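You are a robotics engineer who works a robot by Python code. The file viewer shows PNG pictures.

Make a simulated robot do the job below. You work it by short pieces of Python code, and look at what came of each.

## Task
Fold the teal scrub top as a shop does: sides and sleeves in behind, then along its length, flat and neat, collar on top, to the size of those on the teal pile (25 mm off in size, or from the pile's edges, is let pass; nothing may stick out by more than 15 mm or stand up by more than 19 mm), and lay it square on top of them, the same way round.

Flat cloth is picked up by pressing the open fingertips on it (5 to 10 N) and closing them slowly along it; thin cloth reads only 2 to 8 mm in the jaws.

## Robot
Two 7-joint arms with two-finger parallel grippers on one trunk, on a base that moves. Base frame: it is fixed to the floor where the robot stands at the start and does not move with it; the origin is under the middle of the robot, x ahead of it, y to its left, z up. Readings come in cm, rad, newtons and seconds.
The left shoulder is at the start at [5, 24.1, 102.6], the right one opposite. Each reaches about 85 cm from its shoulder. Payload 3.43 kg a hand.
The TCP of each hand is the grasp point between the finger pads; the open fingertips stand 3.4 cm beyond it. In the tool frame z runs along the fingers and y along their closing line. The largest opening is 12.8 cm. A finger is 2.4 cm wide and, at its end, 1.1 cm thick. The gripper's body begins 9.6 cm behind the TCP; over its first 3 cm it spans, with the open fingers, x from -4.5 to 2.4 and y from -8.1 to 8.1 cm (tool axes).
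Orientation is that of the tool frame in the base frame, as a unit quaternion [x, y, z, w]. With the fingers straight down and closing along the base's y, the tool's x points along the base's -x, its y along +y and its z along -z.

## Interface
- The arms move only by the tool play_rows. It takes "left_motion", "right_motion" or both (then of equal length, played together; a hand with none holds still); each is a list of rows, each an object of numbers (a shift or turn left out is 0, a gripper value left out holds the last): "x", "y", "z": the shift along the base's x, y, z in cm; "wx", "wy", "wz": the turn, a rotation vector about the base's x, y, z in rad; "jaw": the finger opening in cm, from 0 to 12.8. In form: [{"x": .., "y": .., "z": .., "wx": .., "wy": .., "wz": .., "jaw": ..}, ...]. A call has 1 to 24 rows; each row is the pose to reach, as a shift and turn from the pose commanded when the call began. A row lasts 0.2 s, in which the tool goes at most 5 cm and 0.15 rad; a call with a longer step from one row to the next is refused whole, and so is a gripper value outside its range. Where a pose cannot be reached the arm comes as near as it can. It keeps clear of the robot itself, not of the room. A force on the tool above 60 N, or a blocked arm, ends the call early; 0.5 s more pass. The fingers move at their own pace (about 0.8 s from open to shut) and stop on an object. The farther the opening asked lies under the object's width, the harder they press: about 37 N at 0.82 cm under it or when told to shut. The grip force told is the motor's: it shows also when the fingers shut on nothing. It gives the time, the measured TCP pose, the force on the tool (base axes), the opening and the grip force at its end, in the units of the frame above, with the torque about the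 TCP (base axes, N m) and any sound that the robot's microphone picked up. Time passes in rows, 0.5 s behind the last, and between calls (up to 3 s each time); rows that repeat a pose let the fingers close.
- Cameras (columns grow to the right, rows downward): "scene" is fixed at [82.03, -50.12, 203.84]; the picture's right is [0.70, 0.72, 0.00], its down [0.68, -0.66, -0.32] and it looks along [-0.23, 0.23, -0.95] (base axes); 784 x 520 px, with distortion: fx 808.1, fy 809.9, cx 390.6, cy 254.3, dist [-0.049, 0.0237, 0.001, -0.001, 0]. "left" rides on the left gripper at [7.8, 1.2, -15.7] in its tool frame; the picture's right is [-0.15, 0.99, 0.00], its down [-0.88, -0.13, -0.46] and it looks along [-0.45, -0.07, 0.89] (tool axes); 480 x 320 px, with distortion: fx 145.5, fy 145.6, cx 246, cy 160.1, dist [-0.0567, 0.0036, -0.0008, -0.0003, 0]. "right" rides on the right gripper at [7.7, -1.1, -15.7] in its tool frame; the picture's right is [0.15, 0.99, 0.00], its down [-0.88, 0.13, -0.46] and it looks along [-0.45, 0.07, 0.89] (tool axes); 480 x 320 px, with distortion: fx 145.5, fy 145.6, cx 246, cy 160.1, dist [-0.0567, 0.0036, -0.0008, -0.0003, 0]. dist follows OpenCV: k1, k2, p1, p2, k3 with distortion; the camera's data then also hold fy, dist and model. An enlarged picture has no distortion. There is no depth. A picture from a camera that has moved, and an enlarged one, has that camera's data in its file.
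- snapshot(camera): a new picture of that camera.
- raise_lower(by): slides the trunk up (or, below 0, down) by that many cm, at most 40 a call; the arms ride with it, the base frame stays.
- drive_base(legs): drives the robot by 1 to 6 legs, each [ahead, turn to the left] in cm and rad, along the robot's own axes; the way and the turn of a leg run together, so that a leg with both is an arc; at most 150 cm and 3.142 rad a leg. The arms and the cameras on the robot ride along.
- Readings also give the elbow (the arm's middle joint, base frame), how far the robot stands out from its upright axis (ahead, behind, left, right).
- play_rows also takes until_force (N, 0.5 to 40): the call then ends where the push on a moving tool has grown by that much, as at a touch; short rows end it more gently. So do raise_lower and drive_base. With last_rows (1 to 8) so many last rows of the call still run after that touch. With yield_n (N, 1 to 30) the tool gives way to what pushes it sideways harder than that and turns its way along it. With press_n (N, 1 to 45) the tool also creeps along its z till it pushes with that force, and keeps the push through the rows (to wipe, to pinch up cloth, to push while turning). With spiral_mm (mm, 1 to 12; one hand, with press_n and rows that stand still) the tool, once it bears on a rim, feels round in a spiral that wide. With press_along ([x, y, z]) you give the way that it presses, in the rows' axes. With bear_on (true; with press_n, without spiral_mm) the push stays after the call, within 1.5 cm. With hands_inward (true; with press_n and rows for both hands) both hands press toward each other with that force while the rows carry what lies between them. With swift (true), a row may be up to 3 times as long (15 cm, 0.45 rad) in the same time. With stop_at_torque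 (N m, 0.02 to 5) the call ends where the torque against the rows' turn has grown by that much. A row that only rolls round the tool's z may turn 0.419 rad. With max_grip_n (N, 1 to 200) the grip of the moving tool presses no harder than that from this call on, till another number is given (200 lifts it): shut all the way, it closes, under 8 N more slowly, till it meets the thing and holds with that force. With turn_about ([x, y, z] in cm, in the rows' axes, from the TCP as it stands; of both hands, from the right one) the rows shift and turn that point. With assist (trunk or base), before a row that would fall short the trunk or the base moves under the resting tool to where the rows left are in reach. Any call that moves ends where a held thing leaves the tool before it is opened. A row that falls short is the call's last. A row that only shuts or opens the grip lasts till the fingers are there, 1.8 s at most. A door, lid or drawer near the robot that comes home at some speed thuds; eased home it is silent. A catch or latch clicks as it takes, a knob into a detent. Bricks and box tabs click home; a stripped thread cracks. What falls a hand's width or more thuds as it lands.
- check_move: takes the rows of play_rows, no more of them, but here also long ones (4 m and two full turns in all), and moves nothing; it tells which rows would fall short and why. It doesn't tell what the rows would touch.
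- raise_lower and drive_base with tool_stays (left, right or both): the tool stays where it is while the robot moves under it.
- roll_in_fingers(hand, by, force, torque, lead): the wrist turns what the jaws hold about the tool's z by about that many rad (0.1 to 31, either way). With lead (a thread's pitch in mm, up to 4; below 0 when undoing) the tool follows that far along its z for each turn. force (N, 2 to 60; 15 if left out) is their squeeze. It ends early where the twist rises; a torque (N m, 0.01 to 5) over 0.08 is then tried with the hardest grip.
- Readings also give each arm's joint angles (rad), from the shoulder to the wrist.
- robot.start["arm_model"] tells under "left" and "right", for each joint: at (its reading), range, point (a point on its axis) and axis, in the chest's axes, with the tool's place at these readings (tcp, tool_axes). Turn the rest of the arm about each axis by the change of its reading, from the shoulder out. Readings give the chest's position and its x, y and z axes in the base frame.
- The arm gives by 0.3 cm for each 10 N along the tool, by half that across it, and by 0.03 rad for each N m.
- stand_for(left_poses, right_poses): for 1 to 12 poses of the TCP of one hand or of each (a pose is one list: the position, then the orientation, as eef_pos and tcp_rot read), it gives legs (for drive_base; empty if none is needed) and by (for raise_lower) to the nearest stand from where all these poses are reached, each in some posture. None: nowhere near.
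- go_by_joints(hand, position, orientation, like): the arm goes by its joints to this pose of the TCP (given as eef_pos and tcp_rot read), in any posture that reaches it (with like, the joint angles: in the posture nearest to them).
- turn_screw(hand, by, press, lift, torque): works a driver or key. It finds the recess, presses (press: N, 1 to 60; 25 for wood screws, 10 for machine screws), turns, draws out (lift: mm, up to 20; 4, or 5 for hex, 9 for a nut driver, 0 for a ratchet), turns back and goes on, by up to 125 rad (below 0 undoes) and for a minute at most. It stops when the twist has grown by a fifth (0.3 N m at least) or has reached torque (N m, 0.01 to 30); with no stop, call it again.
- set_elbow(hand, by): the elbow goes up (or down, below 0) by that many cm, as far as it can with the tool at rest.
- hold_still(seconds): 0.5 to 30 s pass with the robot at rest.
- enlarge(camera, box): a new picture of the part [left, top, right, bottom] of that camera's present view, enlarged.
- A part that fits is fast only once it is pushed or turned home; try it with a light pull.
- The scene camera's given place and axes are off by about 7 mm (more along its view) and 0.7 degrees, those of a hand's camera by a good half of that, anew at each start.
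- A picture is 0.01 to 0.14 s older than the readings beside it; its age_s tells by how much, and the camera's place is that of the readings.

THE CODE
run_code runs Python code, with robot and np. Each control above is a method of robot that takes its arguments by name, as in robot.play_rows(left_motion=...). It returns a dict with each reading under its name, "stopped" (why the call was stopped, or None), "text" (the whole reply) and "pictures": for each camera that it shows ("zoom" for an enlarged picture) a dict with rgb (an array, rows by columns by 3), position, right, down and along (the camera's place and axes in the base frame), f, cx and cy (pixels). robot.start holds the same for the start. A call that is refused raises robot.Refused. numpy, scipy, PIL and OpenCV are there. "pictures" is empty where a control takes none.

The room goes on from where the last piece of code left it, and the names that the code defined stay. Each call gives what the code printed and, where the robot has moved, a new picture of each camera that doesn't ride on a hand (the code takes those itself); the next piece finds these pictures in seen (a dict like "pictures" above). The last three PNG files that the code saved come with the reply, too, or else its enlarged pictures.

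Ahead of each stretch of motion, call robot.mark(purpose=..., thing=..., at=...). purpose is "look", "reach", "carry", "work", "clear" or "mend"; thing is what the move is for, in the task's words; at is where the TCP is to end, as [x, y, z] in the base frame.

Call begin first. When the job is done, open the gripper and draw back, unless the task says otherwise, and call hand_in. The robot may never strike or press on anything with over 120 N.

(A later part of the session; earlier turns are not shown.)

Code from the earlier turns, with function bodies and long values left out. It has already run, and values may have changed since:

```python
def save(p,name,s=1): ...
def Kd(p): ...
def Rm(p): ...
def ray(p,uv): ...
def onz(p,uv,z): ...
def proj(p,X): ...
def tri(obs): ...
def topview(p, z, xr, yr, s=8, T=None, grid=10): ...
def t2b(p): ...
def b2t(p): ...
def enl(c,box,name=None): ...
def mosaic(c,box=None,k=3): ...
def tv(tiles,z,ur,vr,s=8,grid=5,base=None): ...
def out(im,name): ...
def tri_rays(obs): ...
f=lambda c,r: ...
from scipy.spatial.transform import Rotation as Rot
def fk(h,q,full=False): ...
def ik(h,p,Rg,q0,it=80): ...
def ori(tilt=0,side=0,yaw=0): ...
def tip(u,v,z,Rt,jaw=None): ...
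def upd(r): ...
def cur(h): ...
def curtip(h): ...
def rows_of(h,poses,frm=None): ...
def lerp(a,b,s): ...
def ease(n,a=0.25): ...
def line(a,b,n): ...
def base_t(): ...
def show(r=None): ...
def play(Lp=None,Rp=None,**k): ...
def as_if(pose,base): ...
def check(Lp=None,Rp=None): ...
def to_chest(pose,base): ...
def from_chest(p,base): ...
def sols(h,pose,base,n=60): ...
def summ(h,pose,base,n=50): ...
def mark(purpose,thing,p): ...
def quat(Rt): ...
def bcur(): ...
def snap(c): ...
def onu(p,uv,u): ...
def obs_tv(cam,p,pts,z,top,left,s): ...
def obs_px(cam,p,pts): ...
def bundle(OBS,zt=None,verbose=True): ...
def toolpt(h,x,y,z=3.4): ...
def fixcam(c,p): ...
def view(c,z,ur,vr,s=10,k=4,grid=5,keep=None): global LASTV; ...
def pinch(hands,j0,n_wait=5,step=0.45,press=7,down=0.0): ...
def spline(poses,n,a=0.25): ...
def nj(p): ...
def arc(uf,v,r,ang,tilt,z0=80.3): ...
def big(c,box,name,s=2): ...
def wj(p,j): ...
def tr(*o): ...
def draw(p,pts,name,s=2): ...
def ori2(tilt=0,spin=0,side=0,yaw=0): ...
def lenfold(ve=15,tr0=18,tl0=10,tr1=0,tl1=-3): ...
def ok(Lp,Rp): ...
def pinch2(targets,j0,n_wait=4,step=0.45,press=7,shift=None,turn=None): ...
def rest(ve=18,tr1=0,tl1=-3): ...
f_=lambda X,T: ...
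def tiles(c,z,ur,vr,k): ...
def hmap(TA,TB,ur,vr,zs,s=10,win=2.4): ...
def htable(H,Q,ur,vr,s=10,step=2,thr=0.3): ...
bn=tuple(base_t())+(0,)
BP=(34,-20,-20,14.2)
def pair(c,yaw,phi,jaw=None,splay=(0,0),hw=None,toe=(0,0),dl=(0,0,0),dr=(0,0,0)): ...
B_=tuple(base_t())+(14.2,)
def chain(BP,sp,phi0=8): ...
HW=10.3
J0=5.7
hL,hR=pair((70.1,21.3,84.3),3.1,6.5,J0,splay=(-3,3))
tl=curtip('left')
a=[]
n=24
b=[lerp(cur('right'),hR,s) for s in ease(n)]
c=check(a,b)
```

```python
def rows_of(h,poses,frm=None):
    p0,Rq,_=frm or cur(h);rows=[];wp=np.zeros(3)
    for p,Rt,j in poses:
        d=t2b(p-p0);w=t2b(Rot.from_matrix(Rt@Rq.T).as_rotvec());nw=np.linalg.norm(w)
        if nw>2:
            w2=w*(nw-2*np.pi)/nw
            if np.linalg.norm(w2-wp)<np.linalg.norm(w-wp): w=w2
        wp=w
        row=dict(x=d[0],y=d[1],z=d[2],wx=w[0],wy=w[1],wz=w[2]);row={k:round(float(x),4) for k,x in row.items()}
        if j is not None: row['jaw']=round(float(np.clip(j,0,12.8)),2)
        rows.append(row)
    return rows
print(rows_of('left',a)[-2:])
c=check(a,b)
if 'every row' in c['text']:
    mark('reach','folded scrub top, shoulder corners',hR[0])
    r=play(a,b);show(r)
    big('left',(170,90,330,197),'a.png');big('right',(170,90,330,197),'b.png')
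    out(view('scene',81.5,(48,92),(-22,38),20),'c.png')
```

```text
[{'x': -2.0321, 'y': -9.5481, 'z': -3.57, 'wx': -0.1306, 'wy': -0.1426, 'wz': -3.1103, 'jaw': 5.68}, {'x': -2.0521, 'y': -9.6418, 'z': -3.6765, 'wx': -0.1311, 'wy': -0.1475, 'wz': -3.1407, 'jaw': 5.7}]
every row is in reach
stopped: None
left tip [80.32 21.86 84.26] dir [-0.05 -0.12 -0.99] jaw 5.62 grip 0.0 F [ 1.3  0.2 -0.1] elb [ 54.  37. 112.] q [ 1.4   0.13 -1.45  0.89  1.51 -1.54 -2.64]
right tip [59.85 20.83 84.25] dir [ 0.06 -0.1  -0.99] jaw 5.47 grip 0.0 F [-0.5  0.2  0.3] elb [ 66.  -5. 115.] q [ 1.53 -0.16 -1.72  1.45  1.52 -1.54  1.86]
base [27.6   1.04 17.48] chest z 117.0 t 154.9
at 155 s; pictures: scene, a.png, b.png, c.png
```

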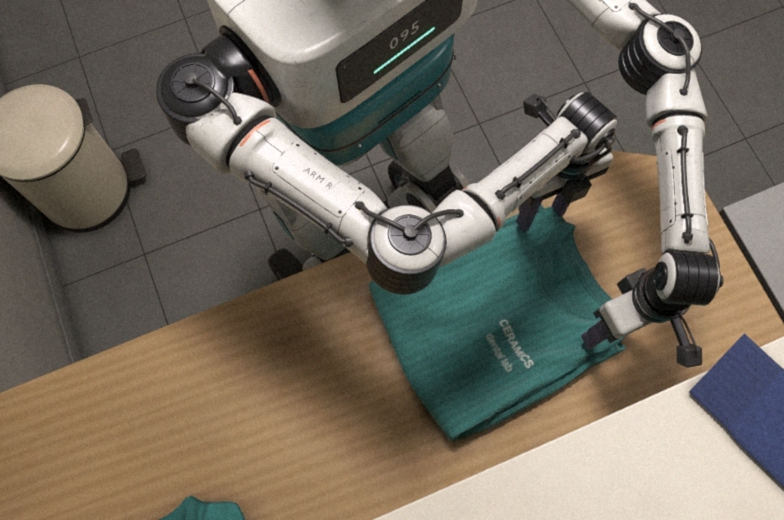

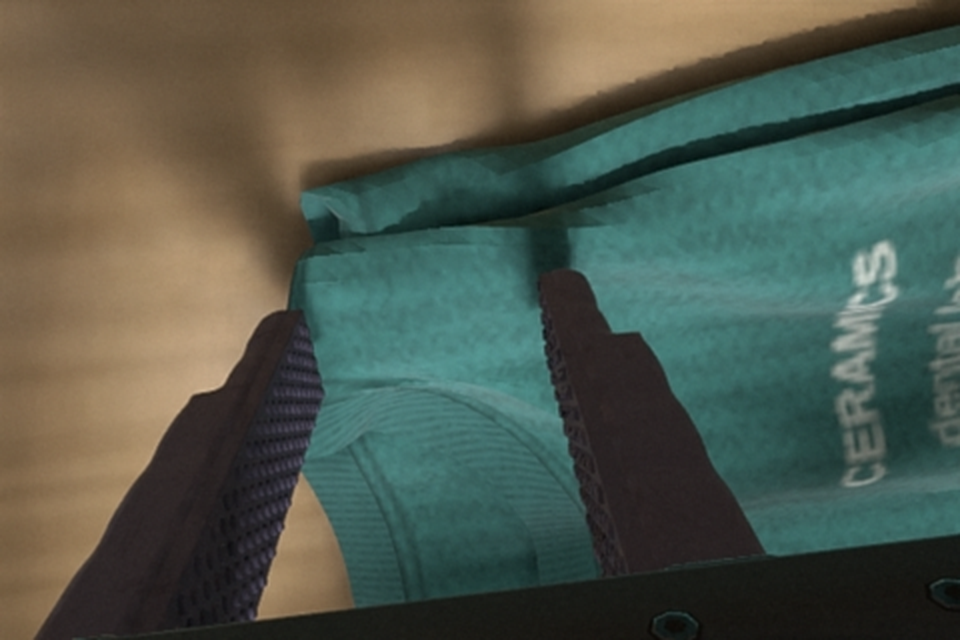

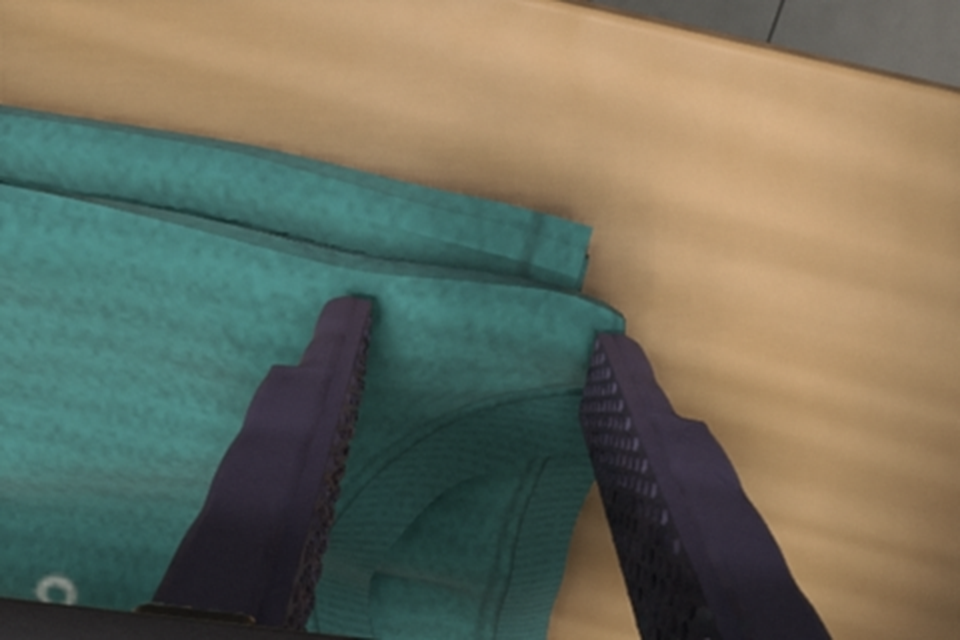

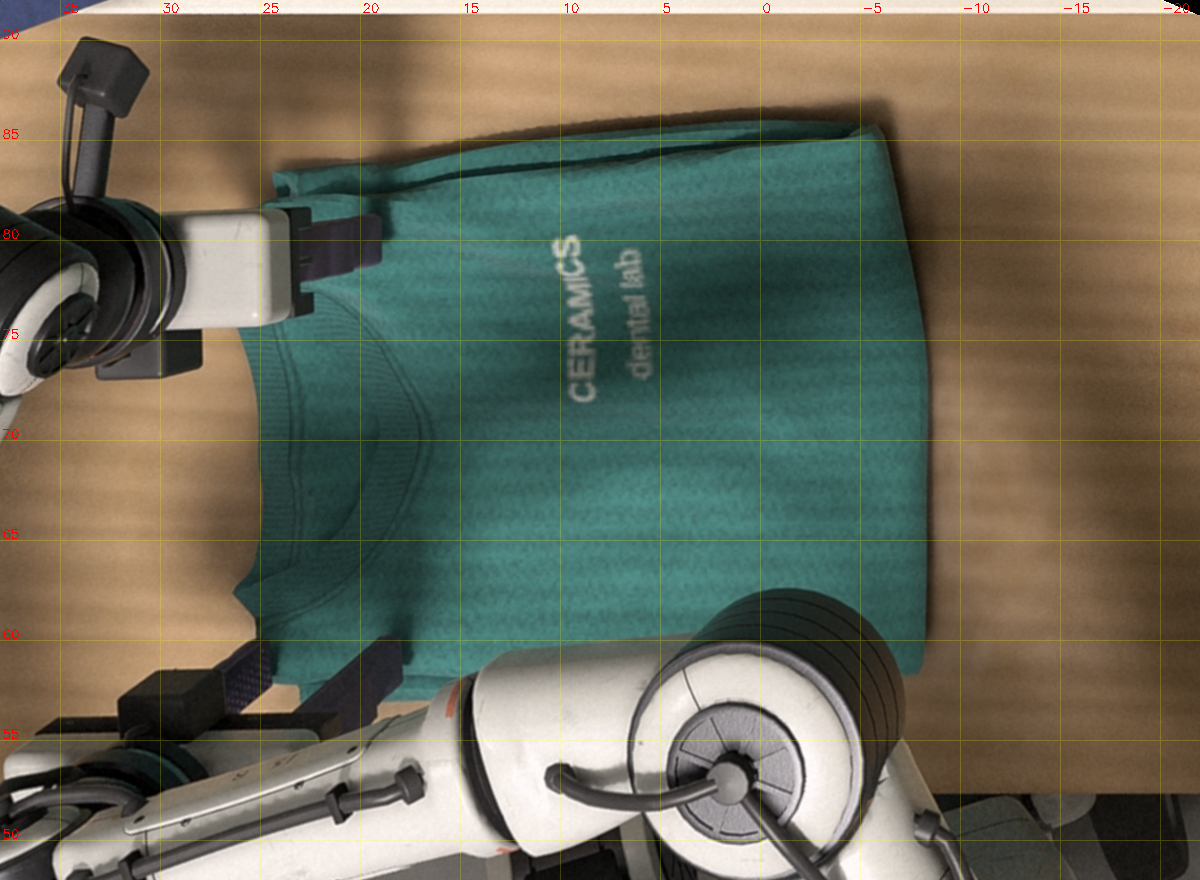

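```python
i1=view('left',81.0,(74,87),(14,30),45,k=6,grid=1);i2=view('right',81.0,(53,66),(14,30),45,k=6,grid=1)
out(i1,'a.png');out(i2,'b.png')
```

```text
at 155 s; pictures: a.png, b.png
```

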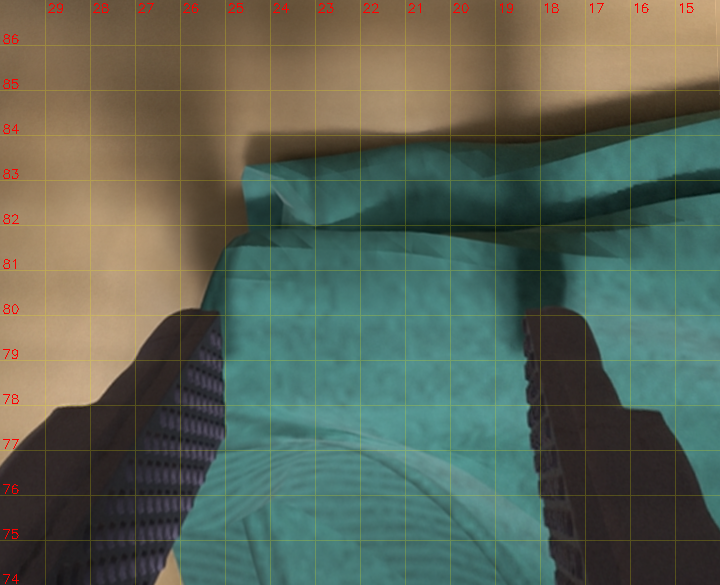

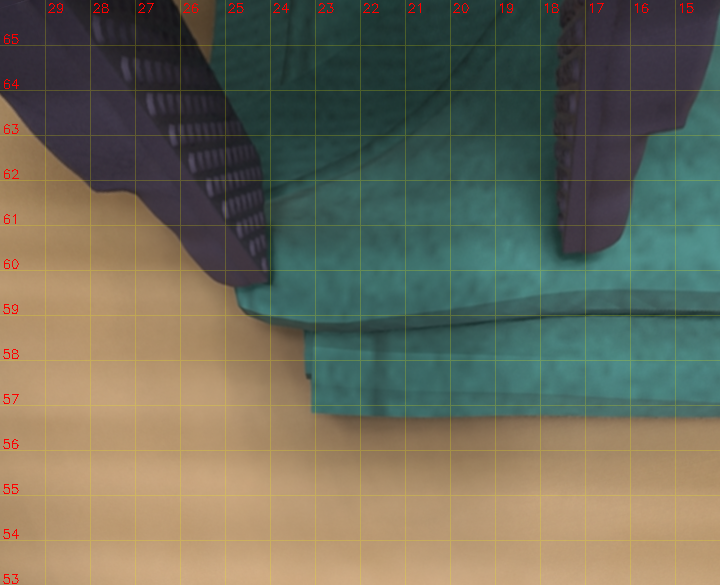

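```python
ax=np.array([np.sin(np.radians(3.1)),-np.cos(np.radians(3.1)),0])   # toward the fold end
c0=np.array([70.1,21.3,81.2])
gL,gR=pair(c0,3.1,6.5,J0,splay=(-3,3))
mark('work','folded scrub top, pinch all layers',gR[0])
a=line(cur('left'),gL,5);b=line(cur('right'),gR,5)
a+=[gL]*3;b+=[gR]*3
js=[5.25,4.8,4.35,3.9,3.45,3.0,2.55,2.1,1.65,0,0];prev=J0
for j in js:
    jm=max(1.3,(j+prev)/2 if j>0 else 1.3);prev=j;s=(J0-jm)/(J0-1.3)
    l_,r_=pair(c0+ax*(J0-jm)/2,3.1,6.5+4.5*s,j,splay=(-3,3));a.append(l_);b.append(r_)
r=play(a[:5],b[:5]);show(r)
big('left',(190,100,310,180),'a.png');big('right',(190,110,310,190),'b.png')
```

```text
stopped: None
left tip [80.42 21.86 81.29] dir [-0.04 -0.11 -0.99] jaw 5.64 grip 0.0 F [ 1.  -1.   0.1] elb [ 54.  36. 111.] q [ 1.37  0.11 -1.49  0.86  1.51 -1.48 -2.66]
right tip [59.81 20.7  81.24] dir [ 0.06 -0.12 -0.99] jaw 5.47 grip 0.4 F [-1.9  0.3  2. ] elb [ 66.  -5. 114.] q [ 1.48 -0.18 -1.76  1.41  1.49 -1.52  1.85]
base [27.6   1.04 17.48] chest z 116.96 t 156.9
at 157 s; pictures: scene, a.png, b.png
```

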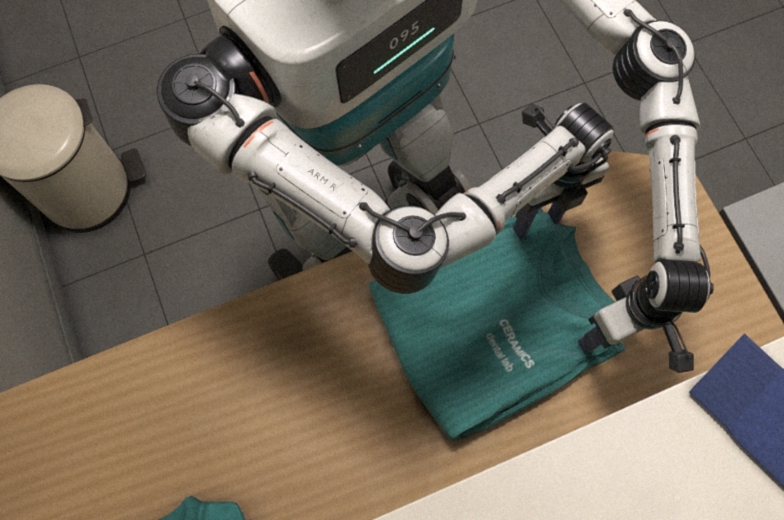

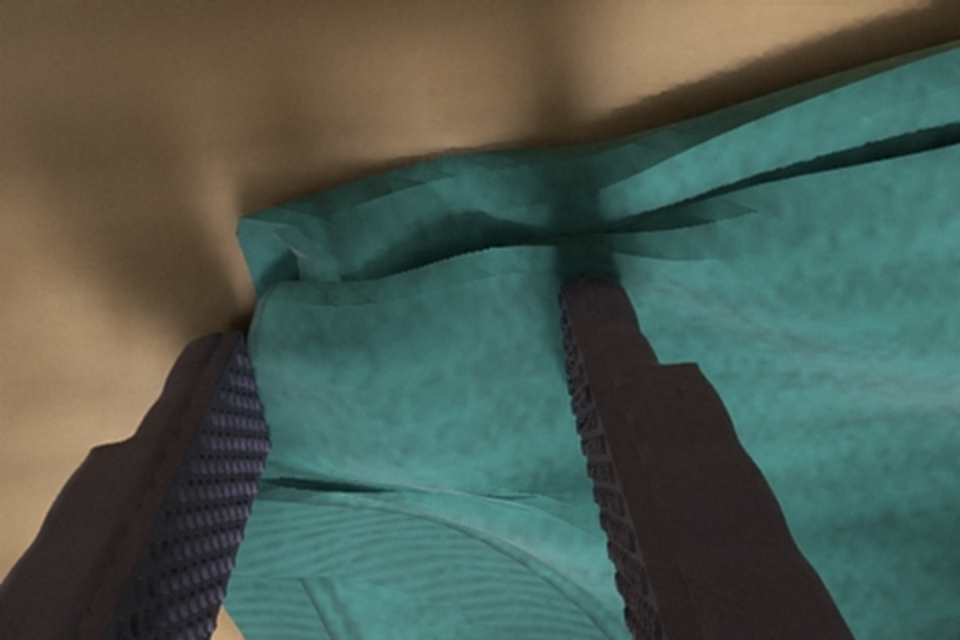

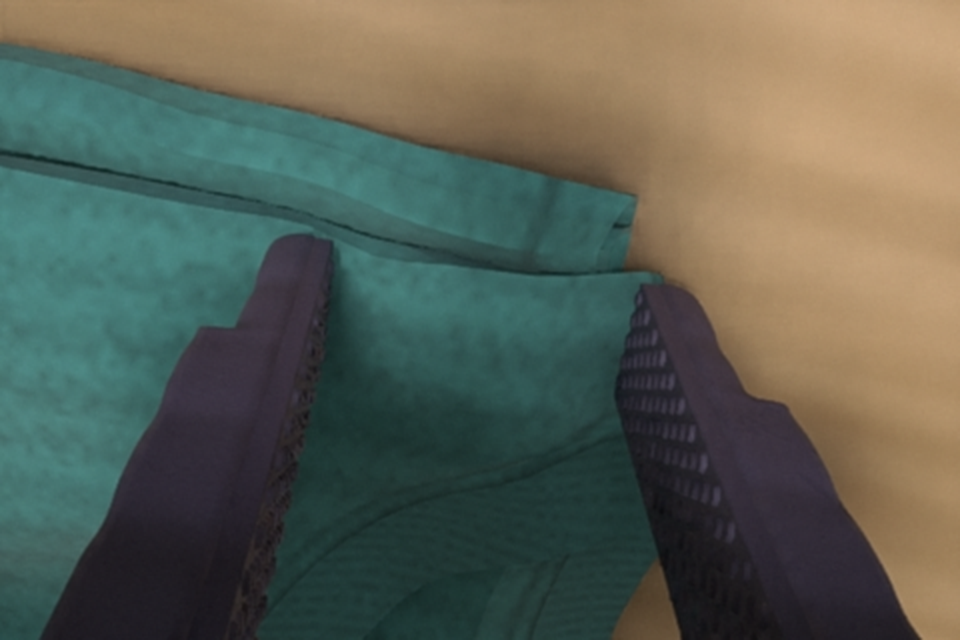

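```python
def P2(c,j,f):
    l_=pair(c,3.1,8.5+f,j,splay=(-3,3))[0];r_=pair(c,3.1,10+f,j,splay=(-3,3))[1];return l_,r_
c0=np.array([70.1,21.35,81.15])
g=P2(c0,J0,0);a=[lerp(cur('left'),g[0],s) for s in(.5,1)]+[g[0]]*3;b=[lerp(cur('right'),g[1],s) for s in(.5,1)]+[g[1]]*3
a=[wj(p,None) for p in a];b=[wj(p,None) for p in b]
prev=5.6
for j in [5.1,4.65,4.2,3.75,3.3,2.85,2.4,1.95,0,0]:
    jm=(j+prev)/2 if j>0 else 1.4;prev=j;s=(5.6-jm)/(5.6-1.4)
    l_,r_=P2(c0+ax*(5.6-jm)/2,j,4*s);a.append(l_);b.append(r_)
r=play(a,b,press_n=7,press_along=[0,0,-1]);show(r)
big('left',(190,100,310,180),'a.png');big('right',(190,110,310,190),'b.png')
out(view('scene',81.5,(48,92),(-22,38),20),'c.png')
```

```text
stopped: None
left tip [80.46 19.73 80.88] dir [-0.05 -0.23 -0.97] jaw 1.0 grip 35.4 F [-3.8  0.7  8.8] elb [ 54.  36. 110.] q [ 1.34  0.1  -1.43  0.81  1.56 -1.45 -2.72]
right tip [59.93 18.74 81.03] dir [ 0.07 -0.23 -0.97] jaw 0.7 grip 32.6 F [-1.1  2.1 10.1] elb [ 65.  -3. 114.] q [ 1.47 -0.22 -1.78  1.34  1.52 -1.61  1.82]
base [27.6   1.03 17.48] chest z 116.96 t 160.5
at 160 s; pictures: scene, a.png, b.png, c.png
```

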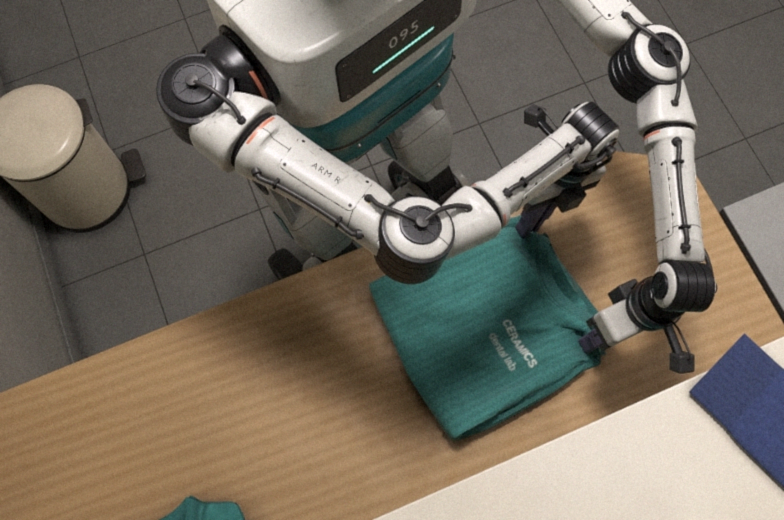

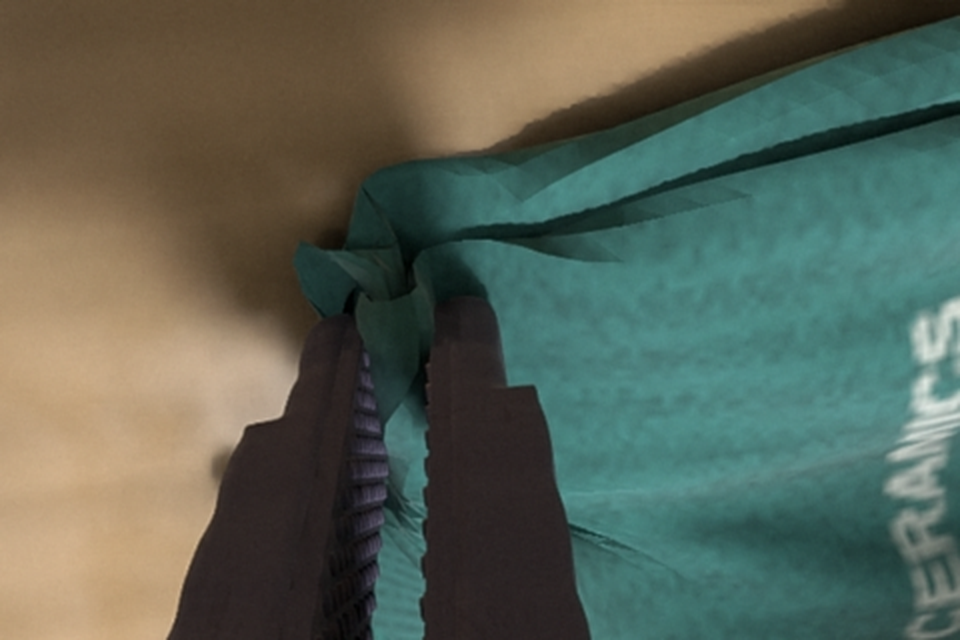

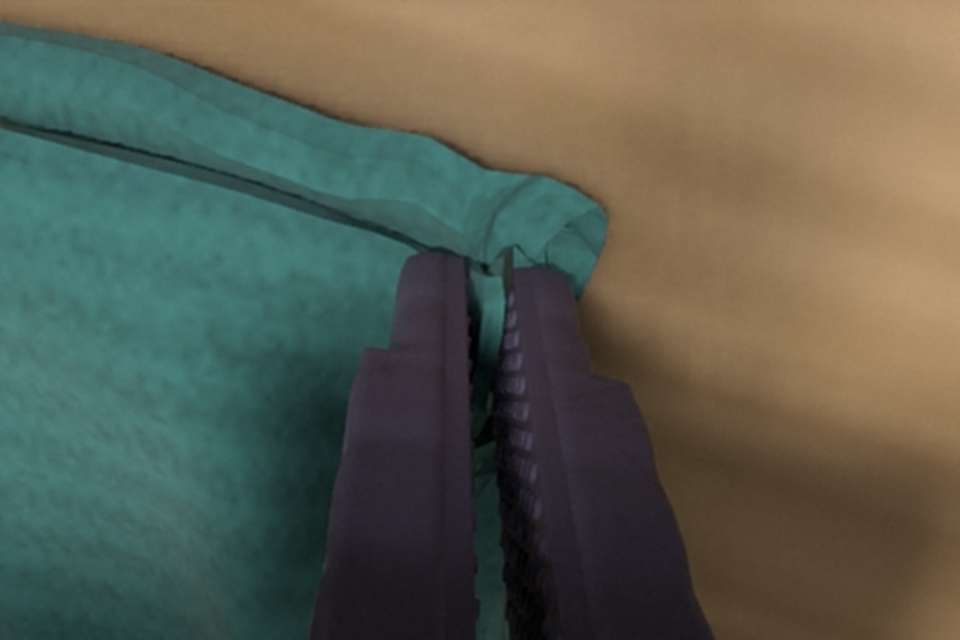

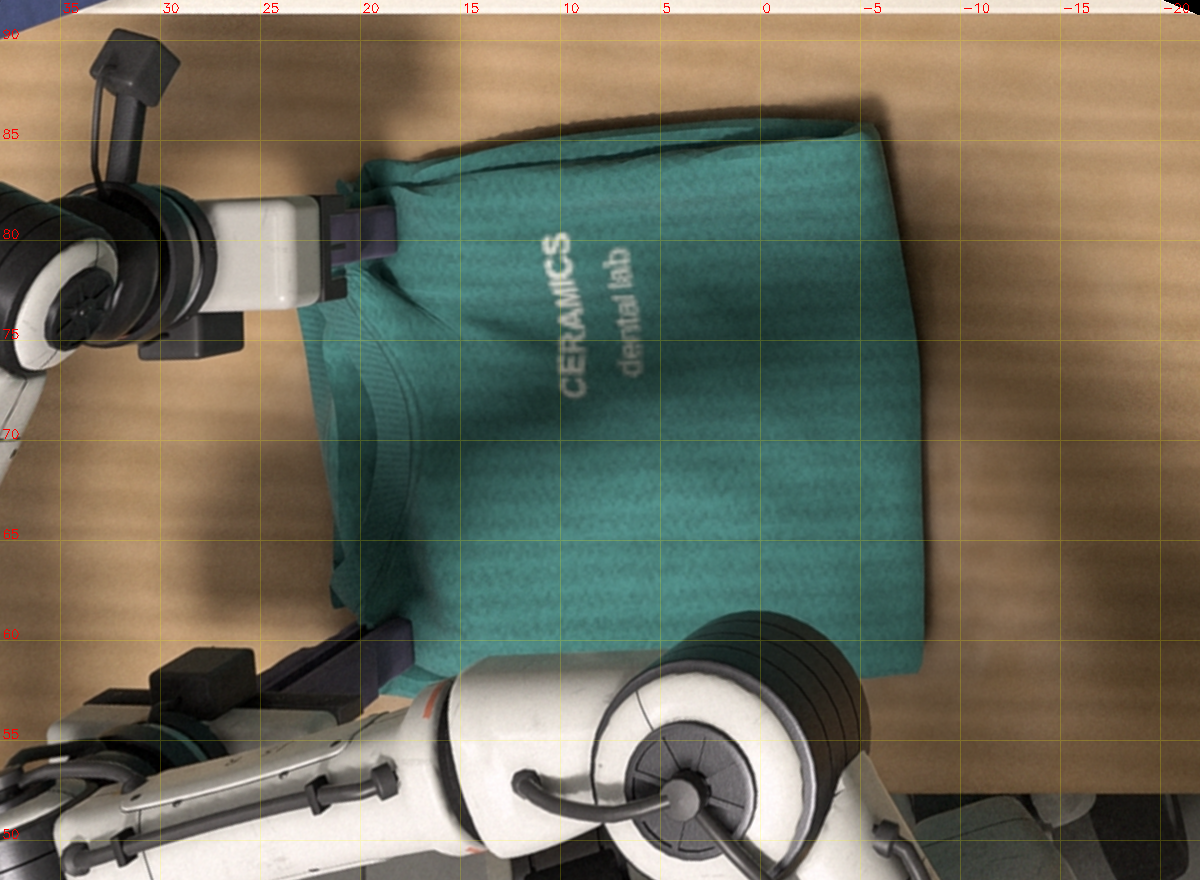

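```python
a=line(nj(cur('left')),tip(80.5,18.9,86,ori2(-3,-180,-14,3.1)),6);b=line(nj(cur('right')),tip(59.95,17.9,86,ori2(3,0,-14,3.1)),6)
mark('carry','folded scrub top',(87,-51.5,88))
r=play(a,b);show(r)
big('left',(170,80,330,187),'a.png');big('right',(170,90,330,197),'b.png')
big('scene',(470,180,670,400),'c.png')
```

```text
stopped: None
left tip [80.5  18.96 85.57] dir [-0.03 -0.24 -0.97] jaw 0.96 grip 34.0 F [-0.6  0.1 -2.1] elb [ 54.  37. 112.] q [ 1.39  0.13 -1.39  0.91  1.57 -1.51 -2.65]
right tip [59.98 17.9  85.6 ] dir [ 0.06 -0.24 -0.97] jaw 0.68 grip 31.2 F [-1.   0.  -0.5] elb [ 66.  -4. 116.] q [ 1.54 -0.18 -1.7   1.41  1.58 -1.69  1.83]
base [27.6   1.03 17.48] chest z 116.96 t 162.1
at 162 s; pictures: scene, a.png, b.png, c.png
```

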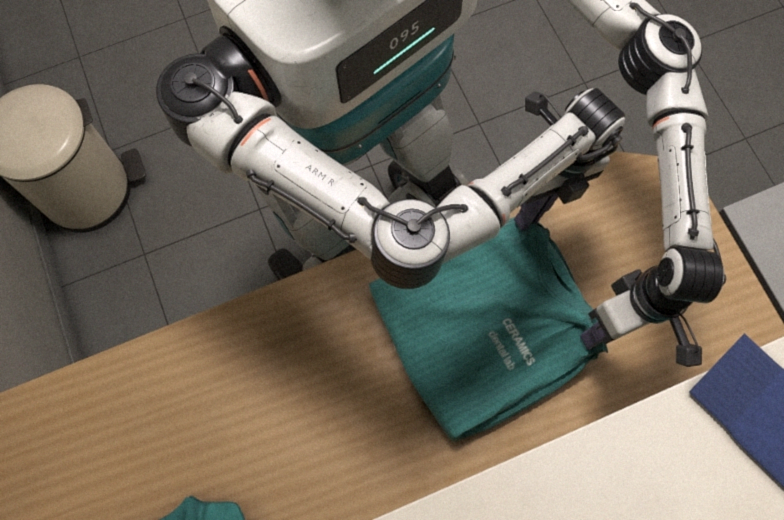

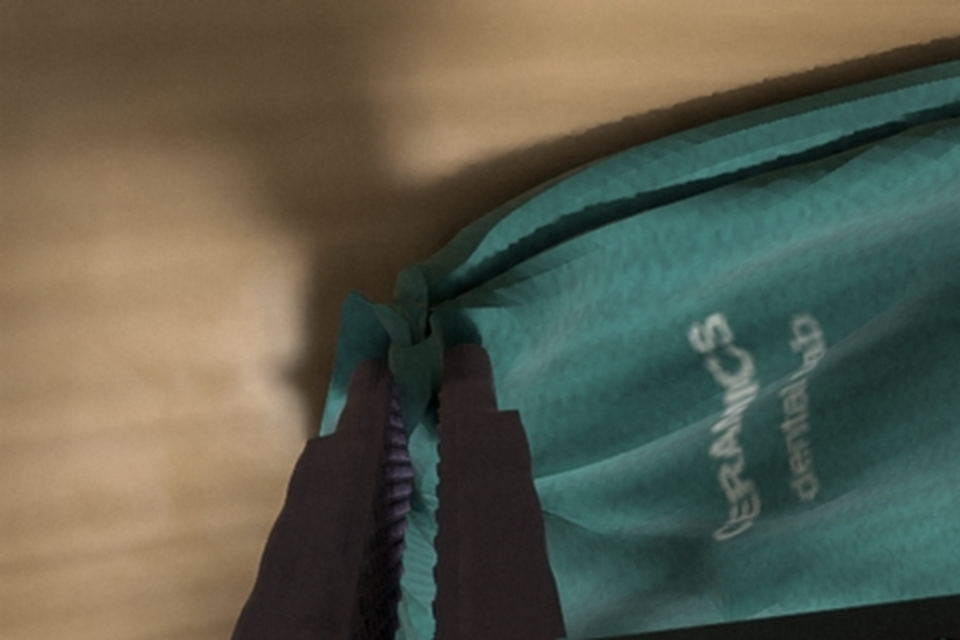

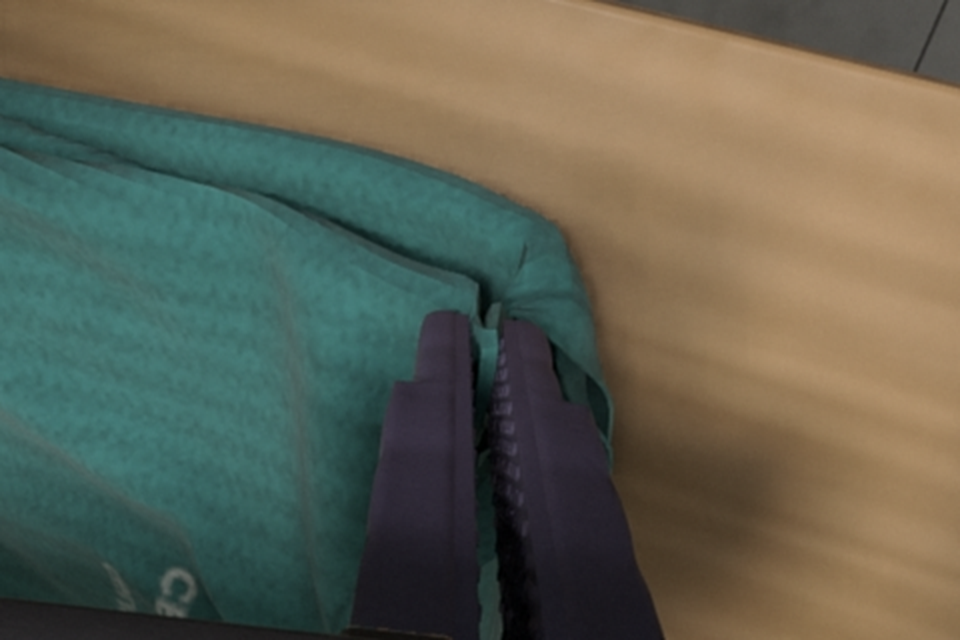

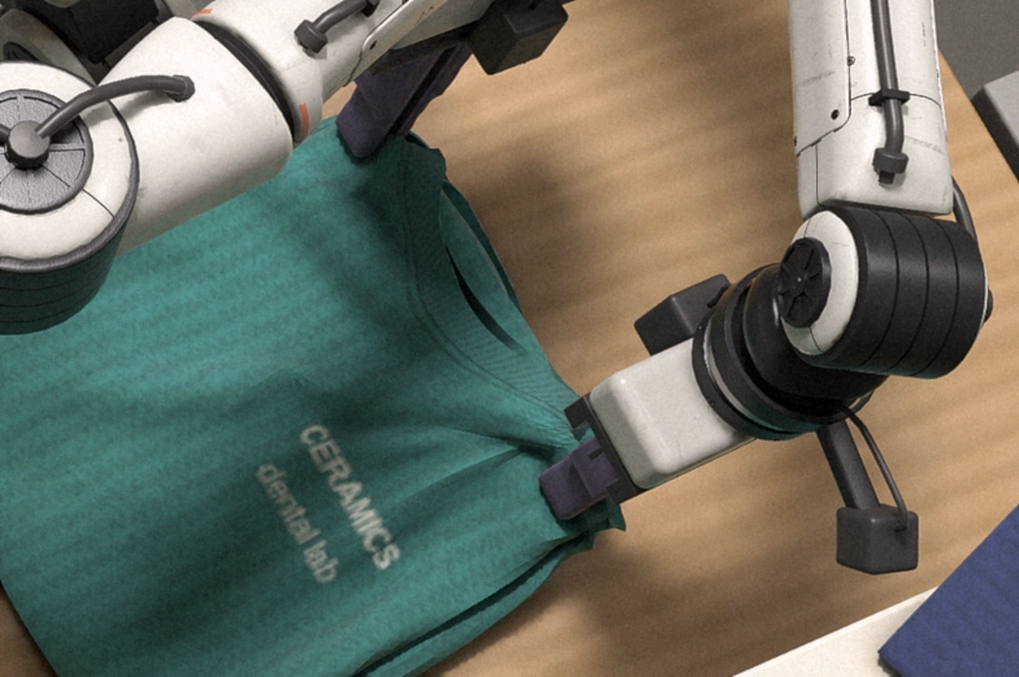

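```python
HW=10.3
l_,r_=pair((70.6,11.5,94),3.1,20,splay=(-2,3))
a=line(nj(cur('left')),l_,8);b=line(nj(cur('right')),r_,8)
r=play(a,b);show(r)
big('left',(170,80,350,200),'a.png');big('right',(150,80,330,200),'b.png')
big('scene',(380,180,640,440),'c.png')
```

```text
stopped: None
left tip [80.91 12.06 93.97] dir [-0.02 -0.34 -0.94] jaw 0.96 grip 33.5 F [-1.3  1.  -2.2] elb [ 55.  35. 115.] q [ 1.5   0.06 -1.32  0.92  1.67 -1.55 -2.54]
right tip [60.33 10.92 94.02] dir [ 0.07 -0.34 -0.94] jaw 0.66 grip 31.1 F [-1.   0.6 -1.5] elb [ 67.  -8. 124.] q [ 1.79 -0.05 -1.71  1.62  1.85 -1.77  1.88]
base [27.6   1.04 17.48] chest z 117.02 t 164.4
at 165 s; pictures: scene, a.png, b.png, c.png
```

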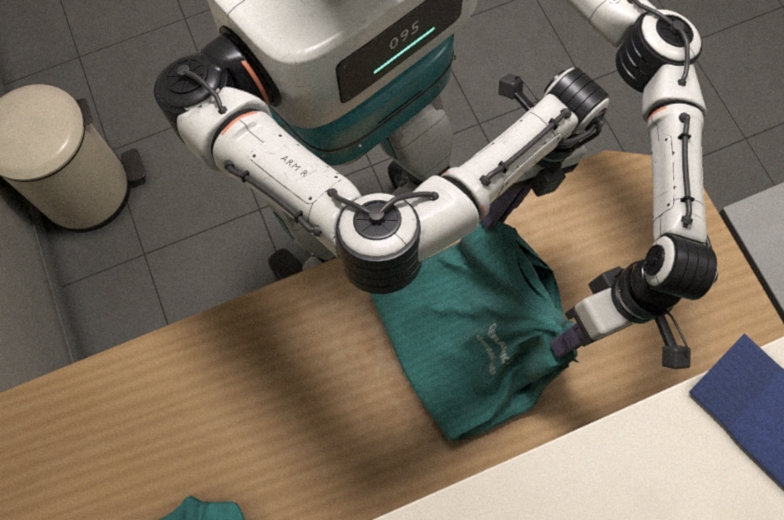

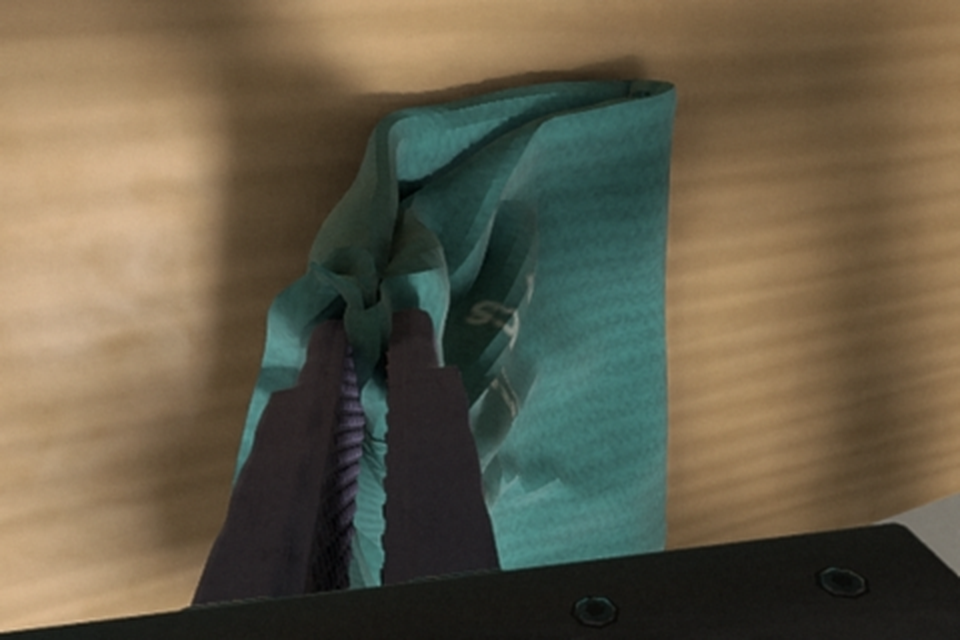

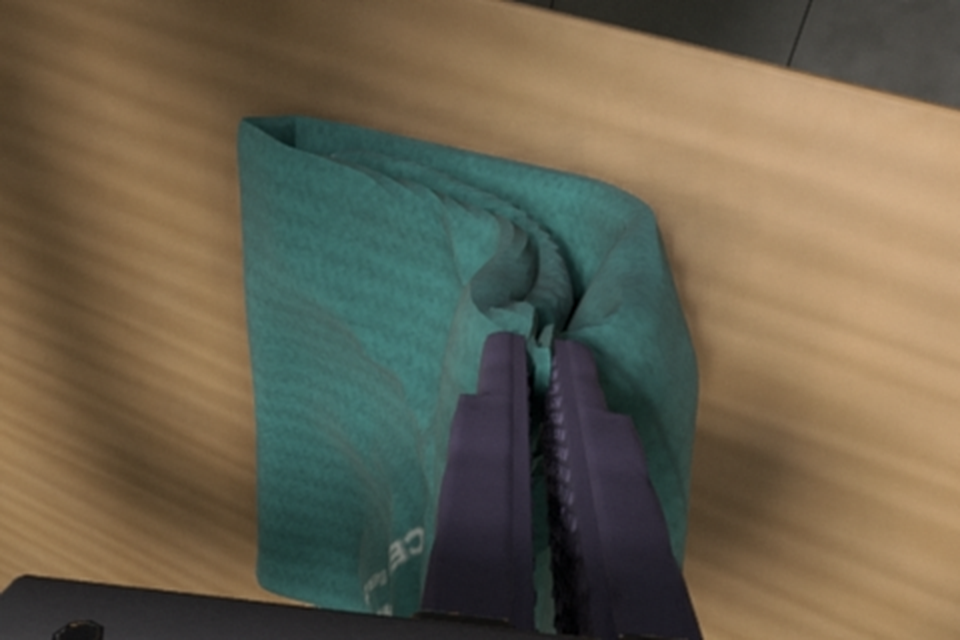

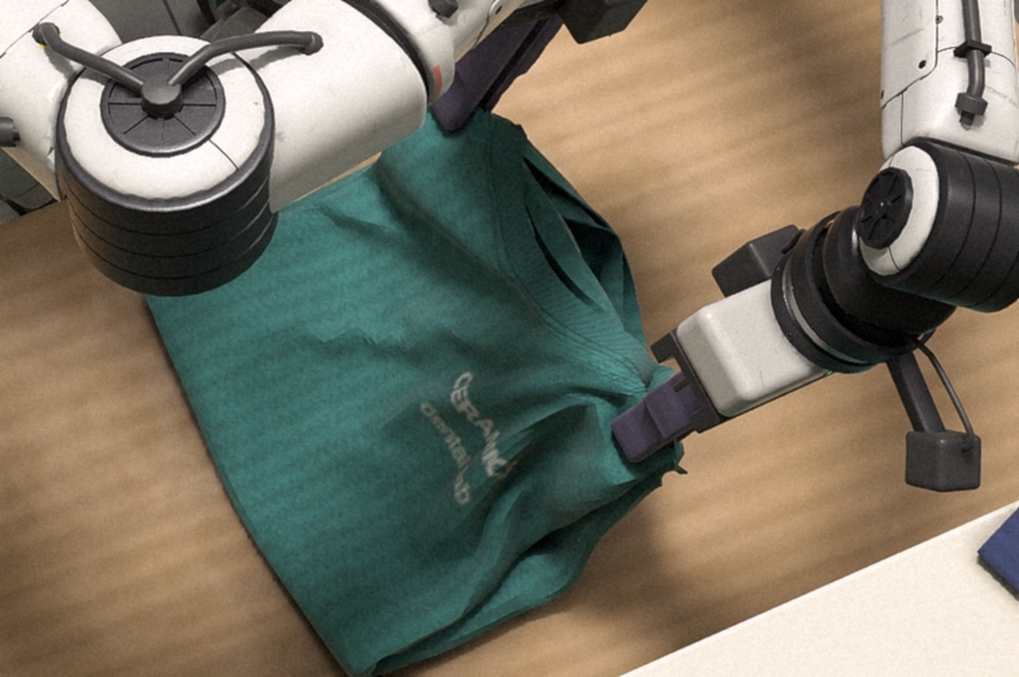

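```python
W=[(nj(cur('left')),nj(cur('right'))),pair((70.8,4.5,102),3.1,27),pair((70.3,1,109),8,31),pair((68.5,3,113),26,33)]
a=spline([w[0] for w in W],14);b=spline([w[1] for w in W],14)
c=check(a,b)
if 'every row' in c['text']:
    r=play(a,b);show(r)
    big('left',(150,70,350,200),'a.png');big('right',(150,70,350,200),'b.png')
    big('scene',(340,180,640,440),'c.png')
```

```text
every row is in reach
stopped: None
left tip [ 77.73   7.47 112.96] dir [ 0.24 -0.49 -0.84] jaw 0.94 grip 33.4 F [-0.  -0.8 -2. ] elb [ 52.  40. 122.] q [ 1.7   0.23 -1.13  1.35  1.74 -1.49 -1.8 ]
right tip [ 59.23  -1.47 112.92] dir [ 0.24 -0.49 -0.84] jaw 0.65 grip 30.1 F [ 0.3 -0.6 -1.2] elb [ 57. -17. 142.] q [ 2.54  0.13 -1.82  1.87  2.35 -1.85  1.31]
base [27.6   1.03 17.48] chest z 116.95 t 168.1
at 169 s; pictures: scene, a.png, b.png, c.png
```

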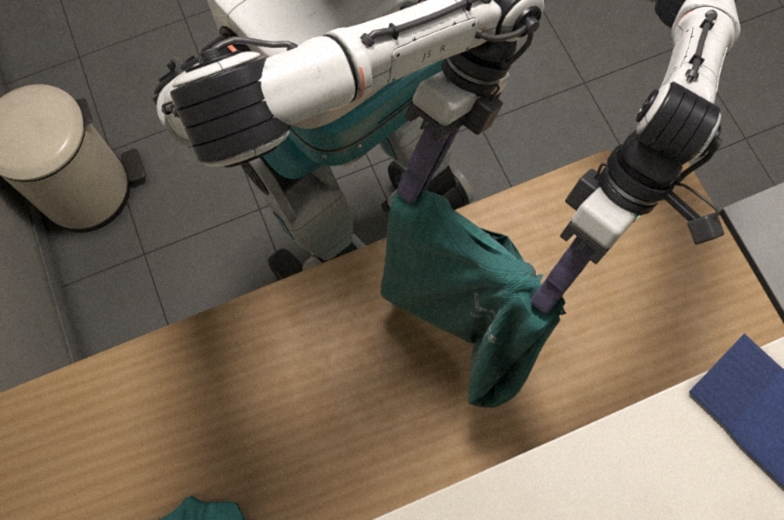

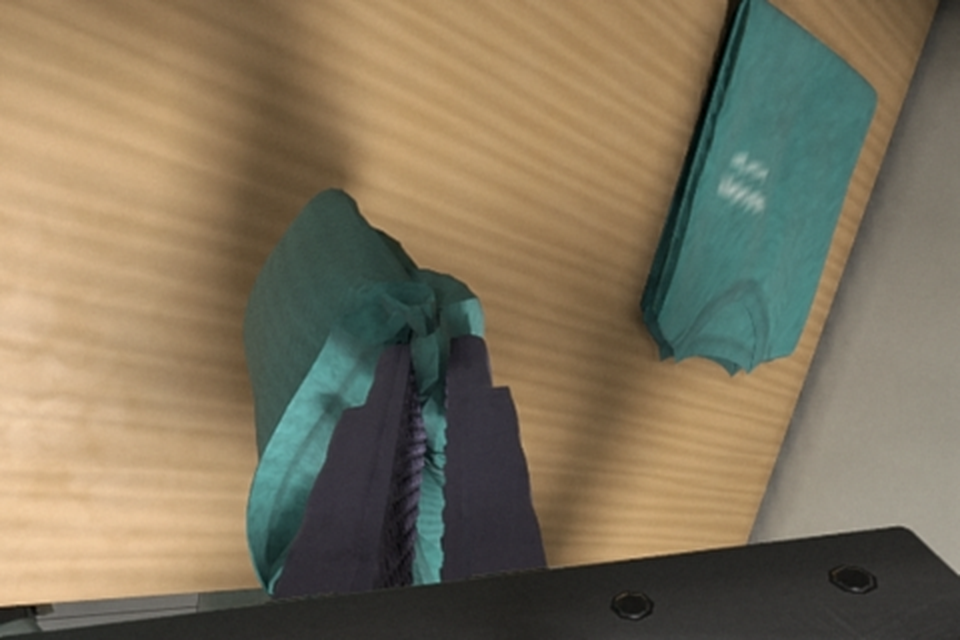

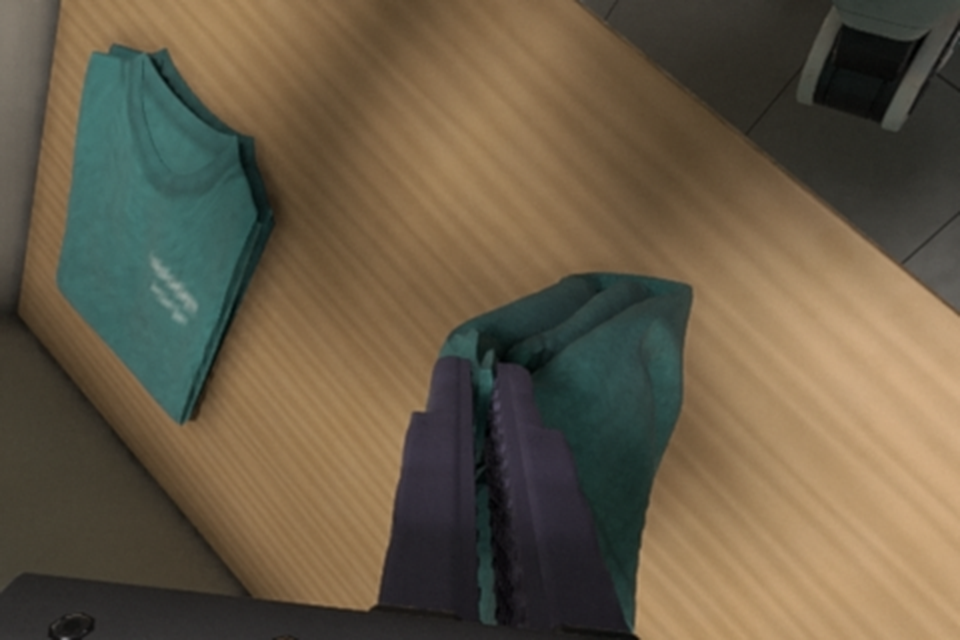

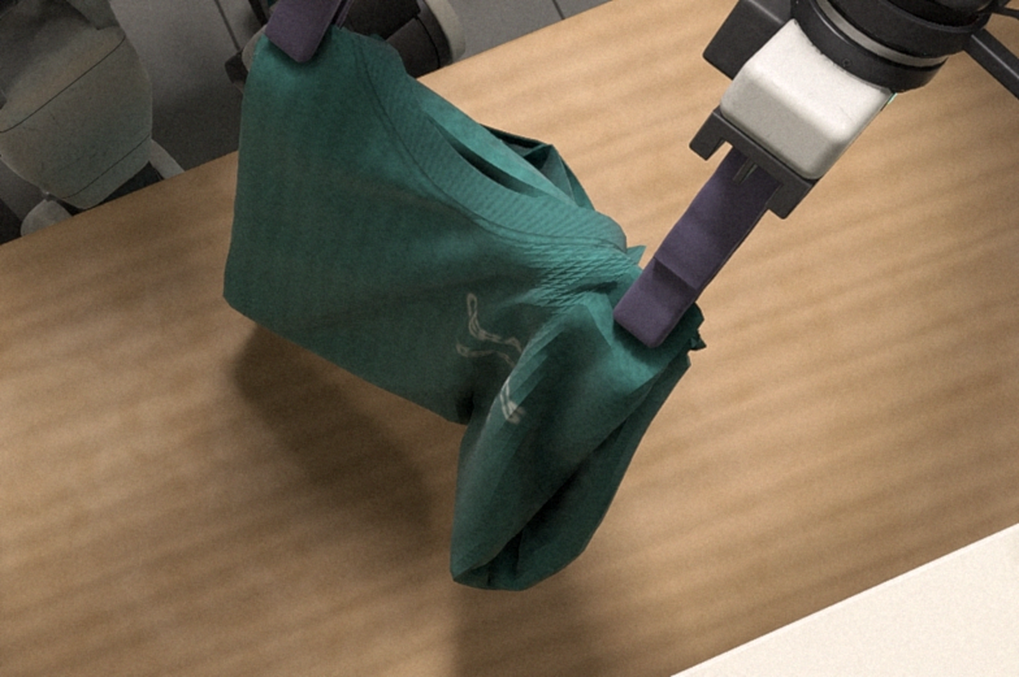

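```python
pa=fixcam('left',big('left',(150,70,350,200),'a.png'));pb=fixcam('right',big('right',(150,70,350,200),'b.png'));pc=fixcam('scene',big('scene',(340,180,640,440),'c.png'))
tr((pa,(333/2,190/2)),(pc,(490/1.3,587/1.3)));tr((pb,(585/2,275/2)),(pc,(225/1.3,297/1.3)))
W=[(nj(cur('left')),nj(cur('right'))),pair((68.3,5,113.3),45,35,hw=10.9),pair((69,8,113.3),65,39,hw=11.1)]
a=spline([w[0] for w in W],11);b=spline([w[1] for w in W],11)
c=check(a,b)
if 'every row' in c['text']:
    r=play(a,b);show(r)
    big('left',(150,70,380,220),'a.png');big('right',(150,70,380,220),'b.png')
    big('scene',(360,180,660,440),'c.png')
```

```text
[83.97  0.33 85.29] [array([0.9, 6.5]), array([8. , 8.6])]
[62.69 -7.2  88.09] [array([-0.4, -1.1]), array([2.1, 0.1])]
every row is in reach
stopped: None
left tip [ 73.77  18.11 113.27] dir [ 0.57 -0.26 -0.78] jaw 0.93 grip 32.7 F [-0.9 -1.2 -2.7] elb [ 45.  49. 122.] q [ 1.71  0.62 -1.14  1.96  1.47 -1.44 -0.95]
right tip [ 64.31  -2.07 113.28] dir [ 0.57 -0.27 -0.78] jaw 0.63 grip 29.7 F [-0.9  1.2 -0.6] elb [ 57. -23. 142.] q [ 2.57  0.3  -1.74  2.15  2.02 -1.74  0.82]
base [27.6   1.04 17.48] chest z 116.95 t 171.6
at 172 s; pictures: scene, a.png, b.png, c.png
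```

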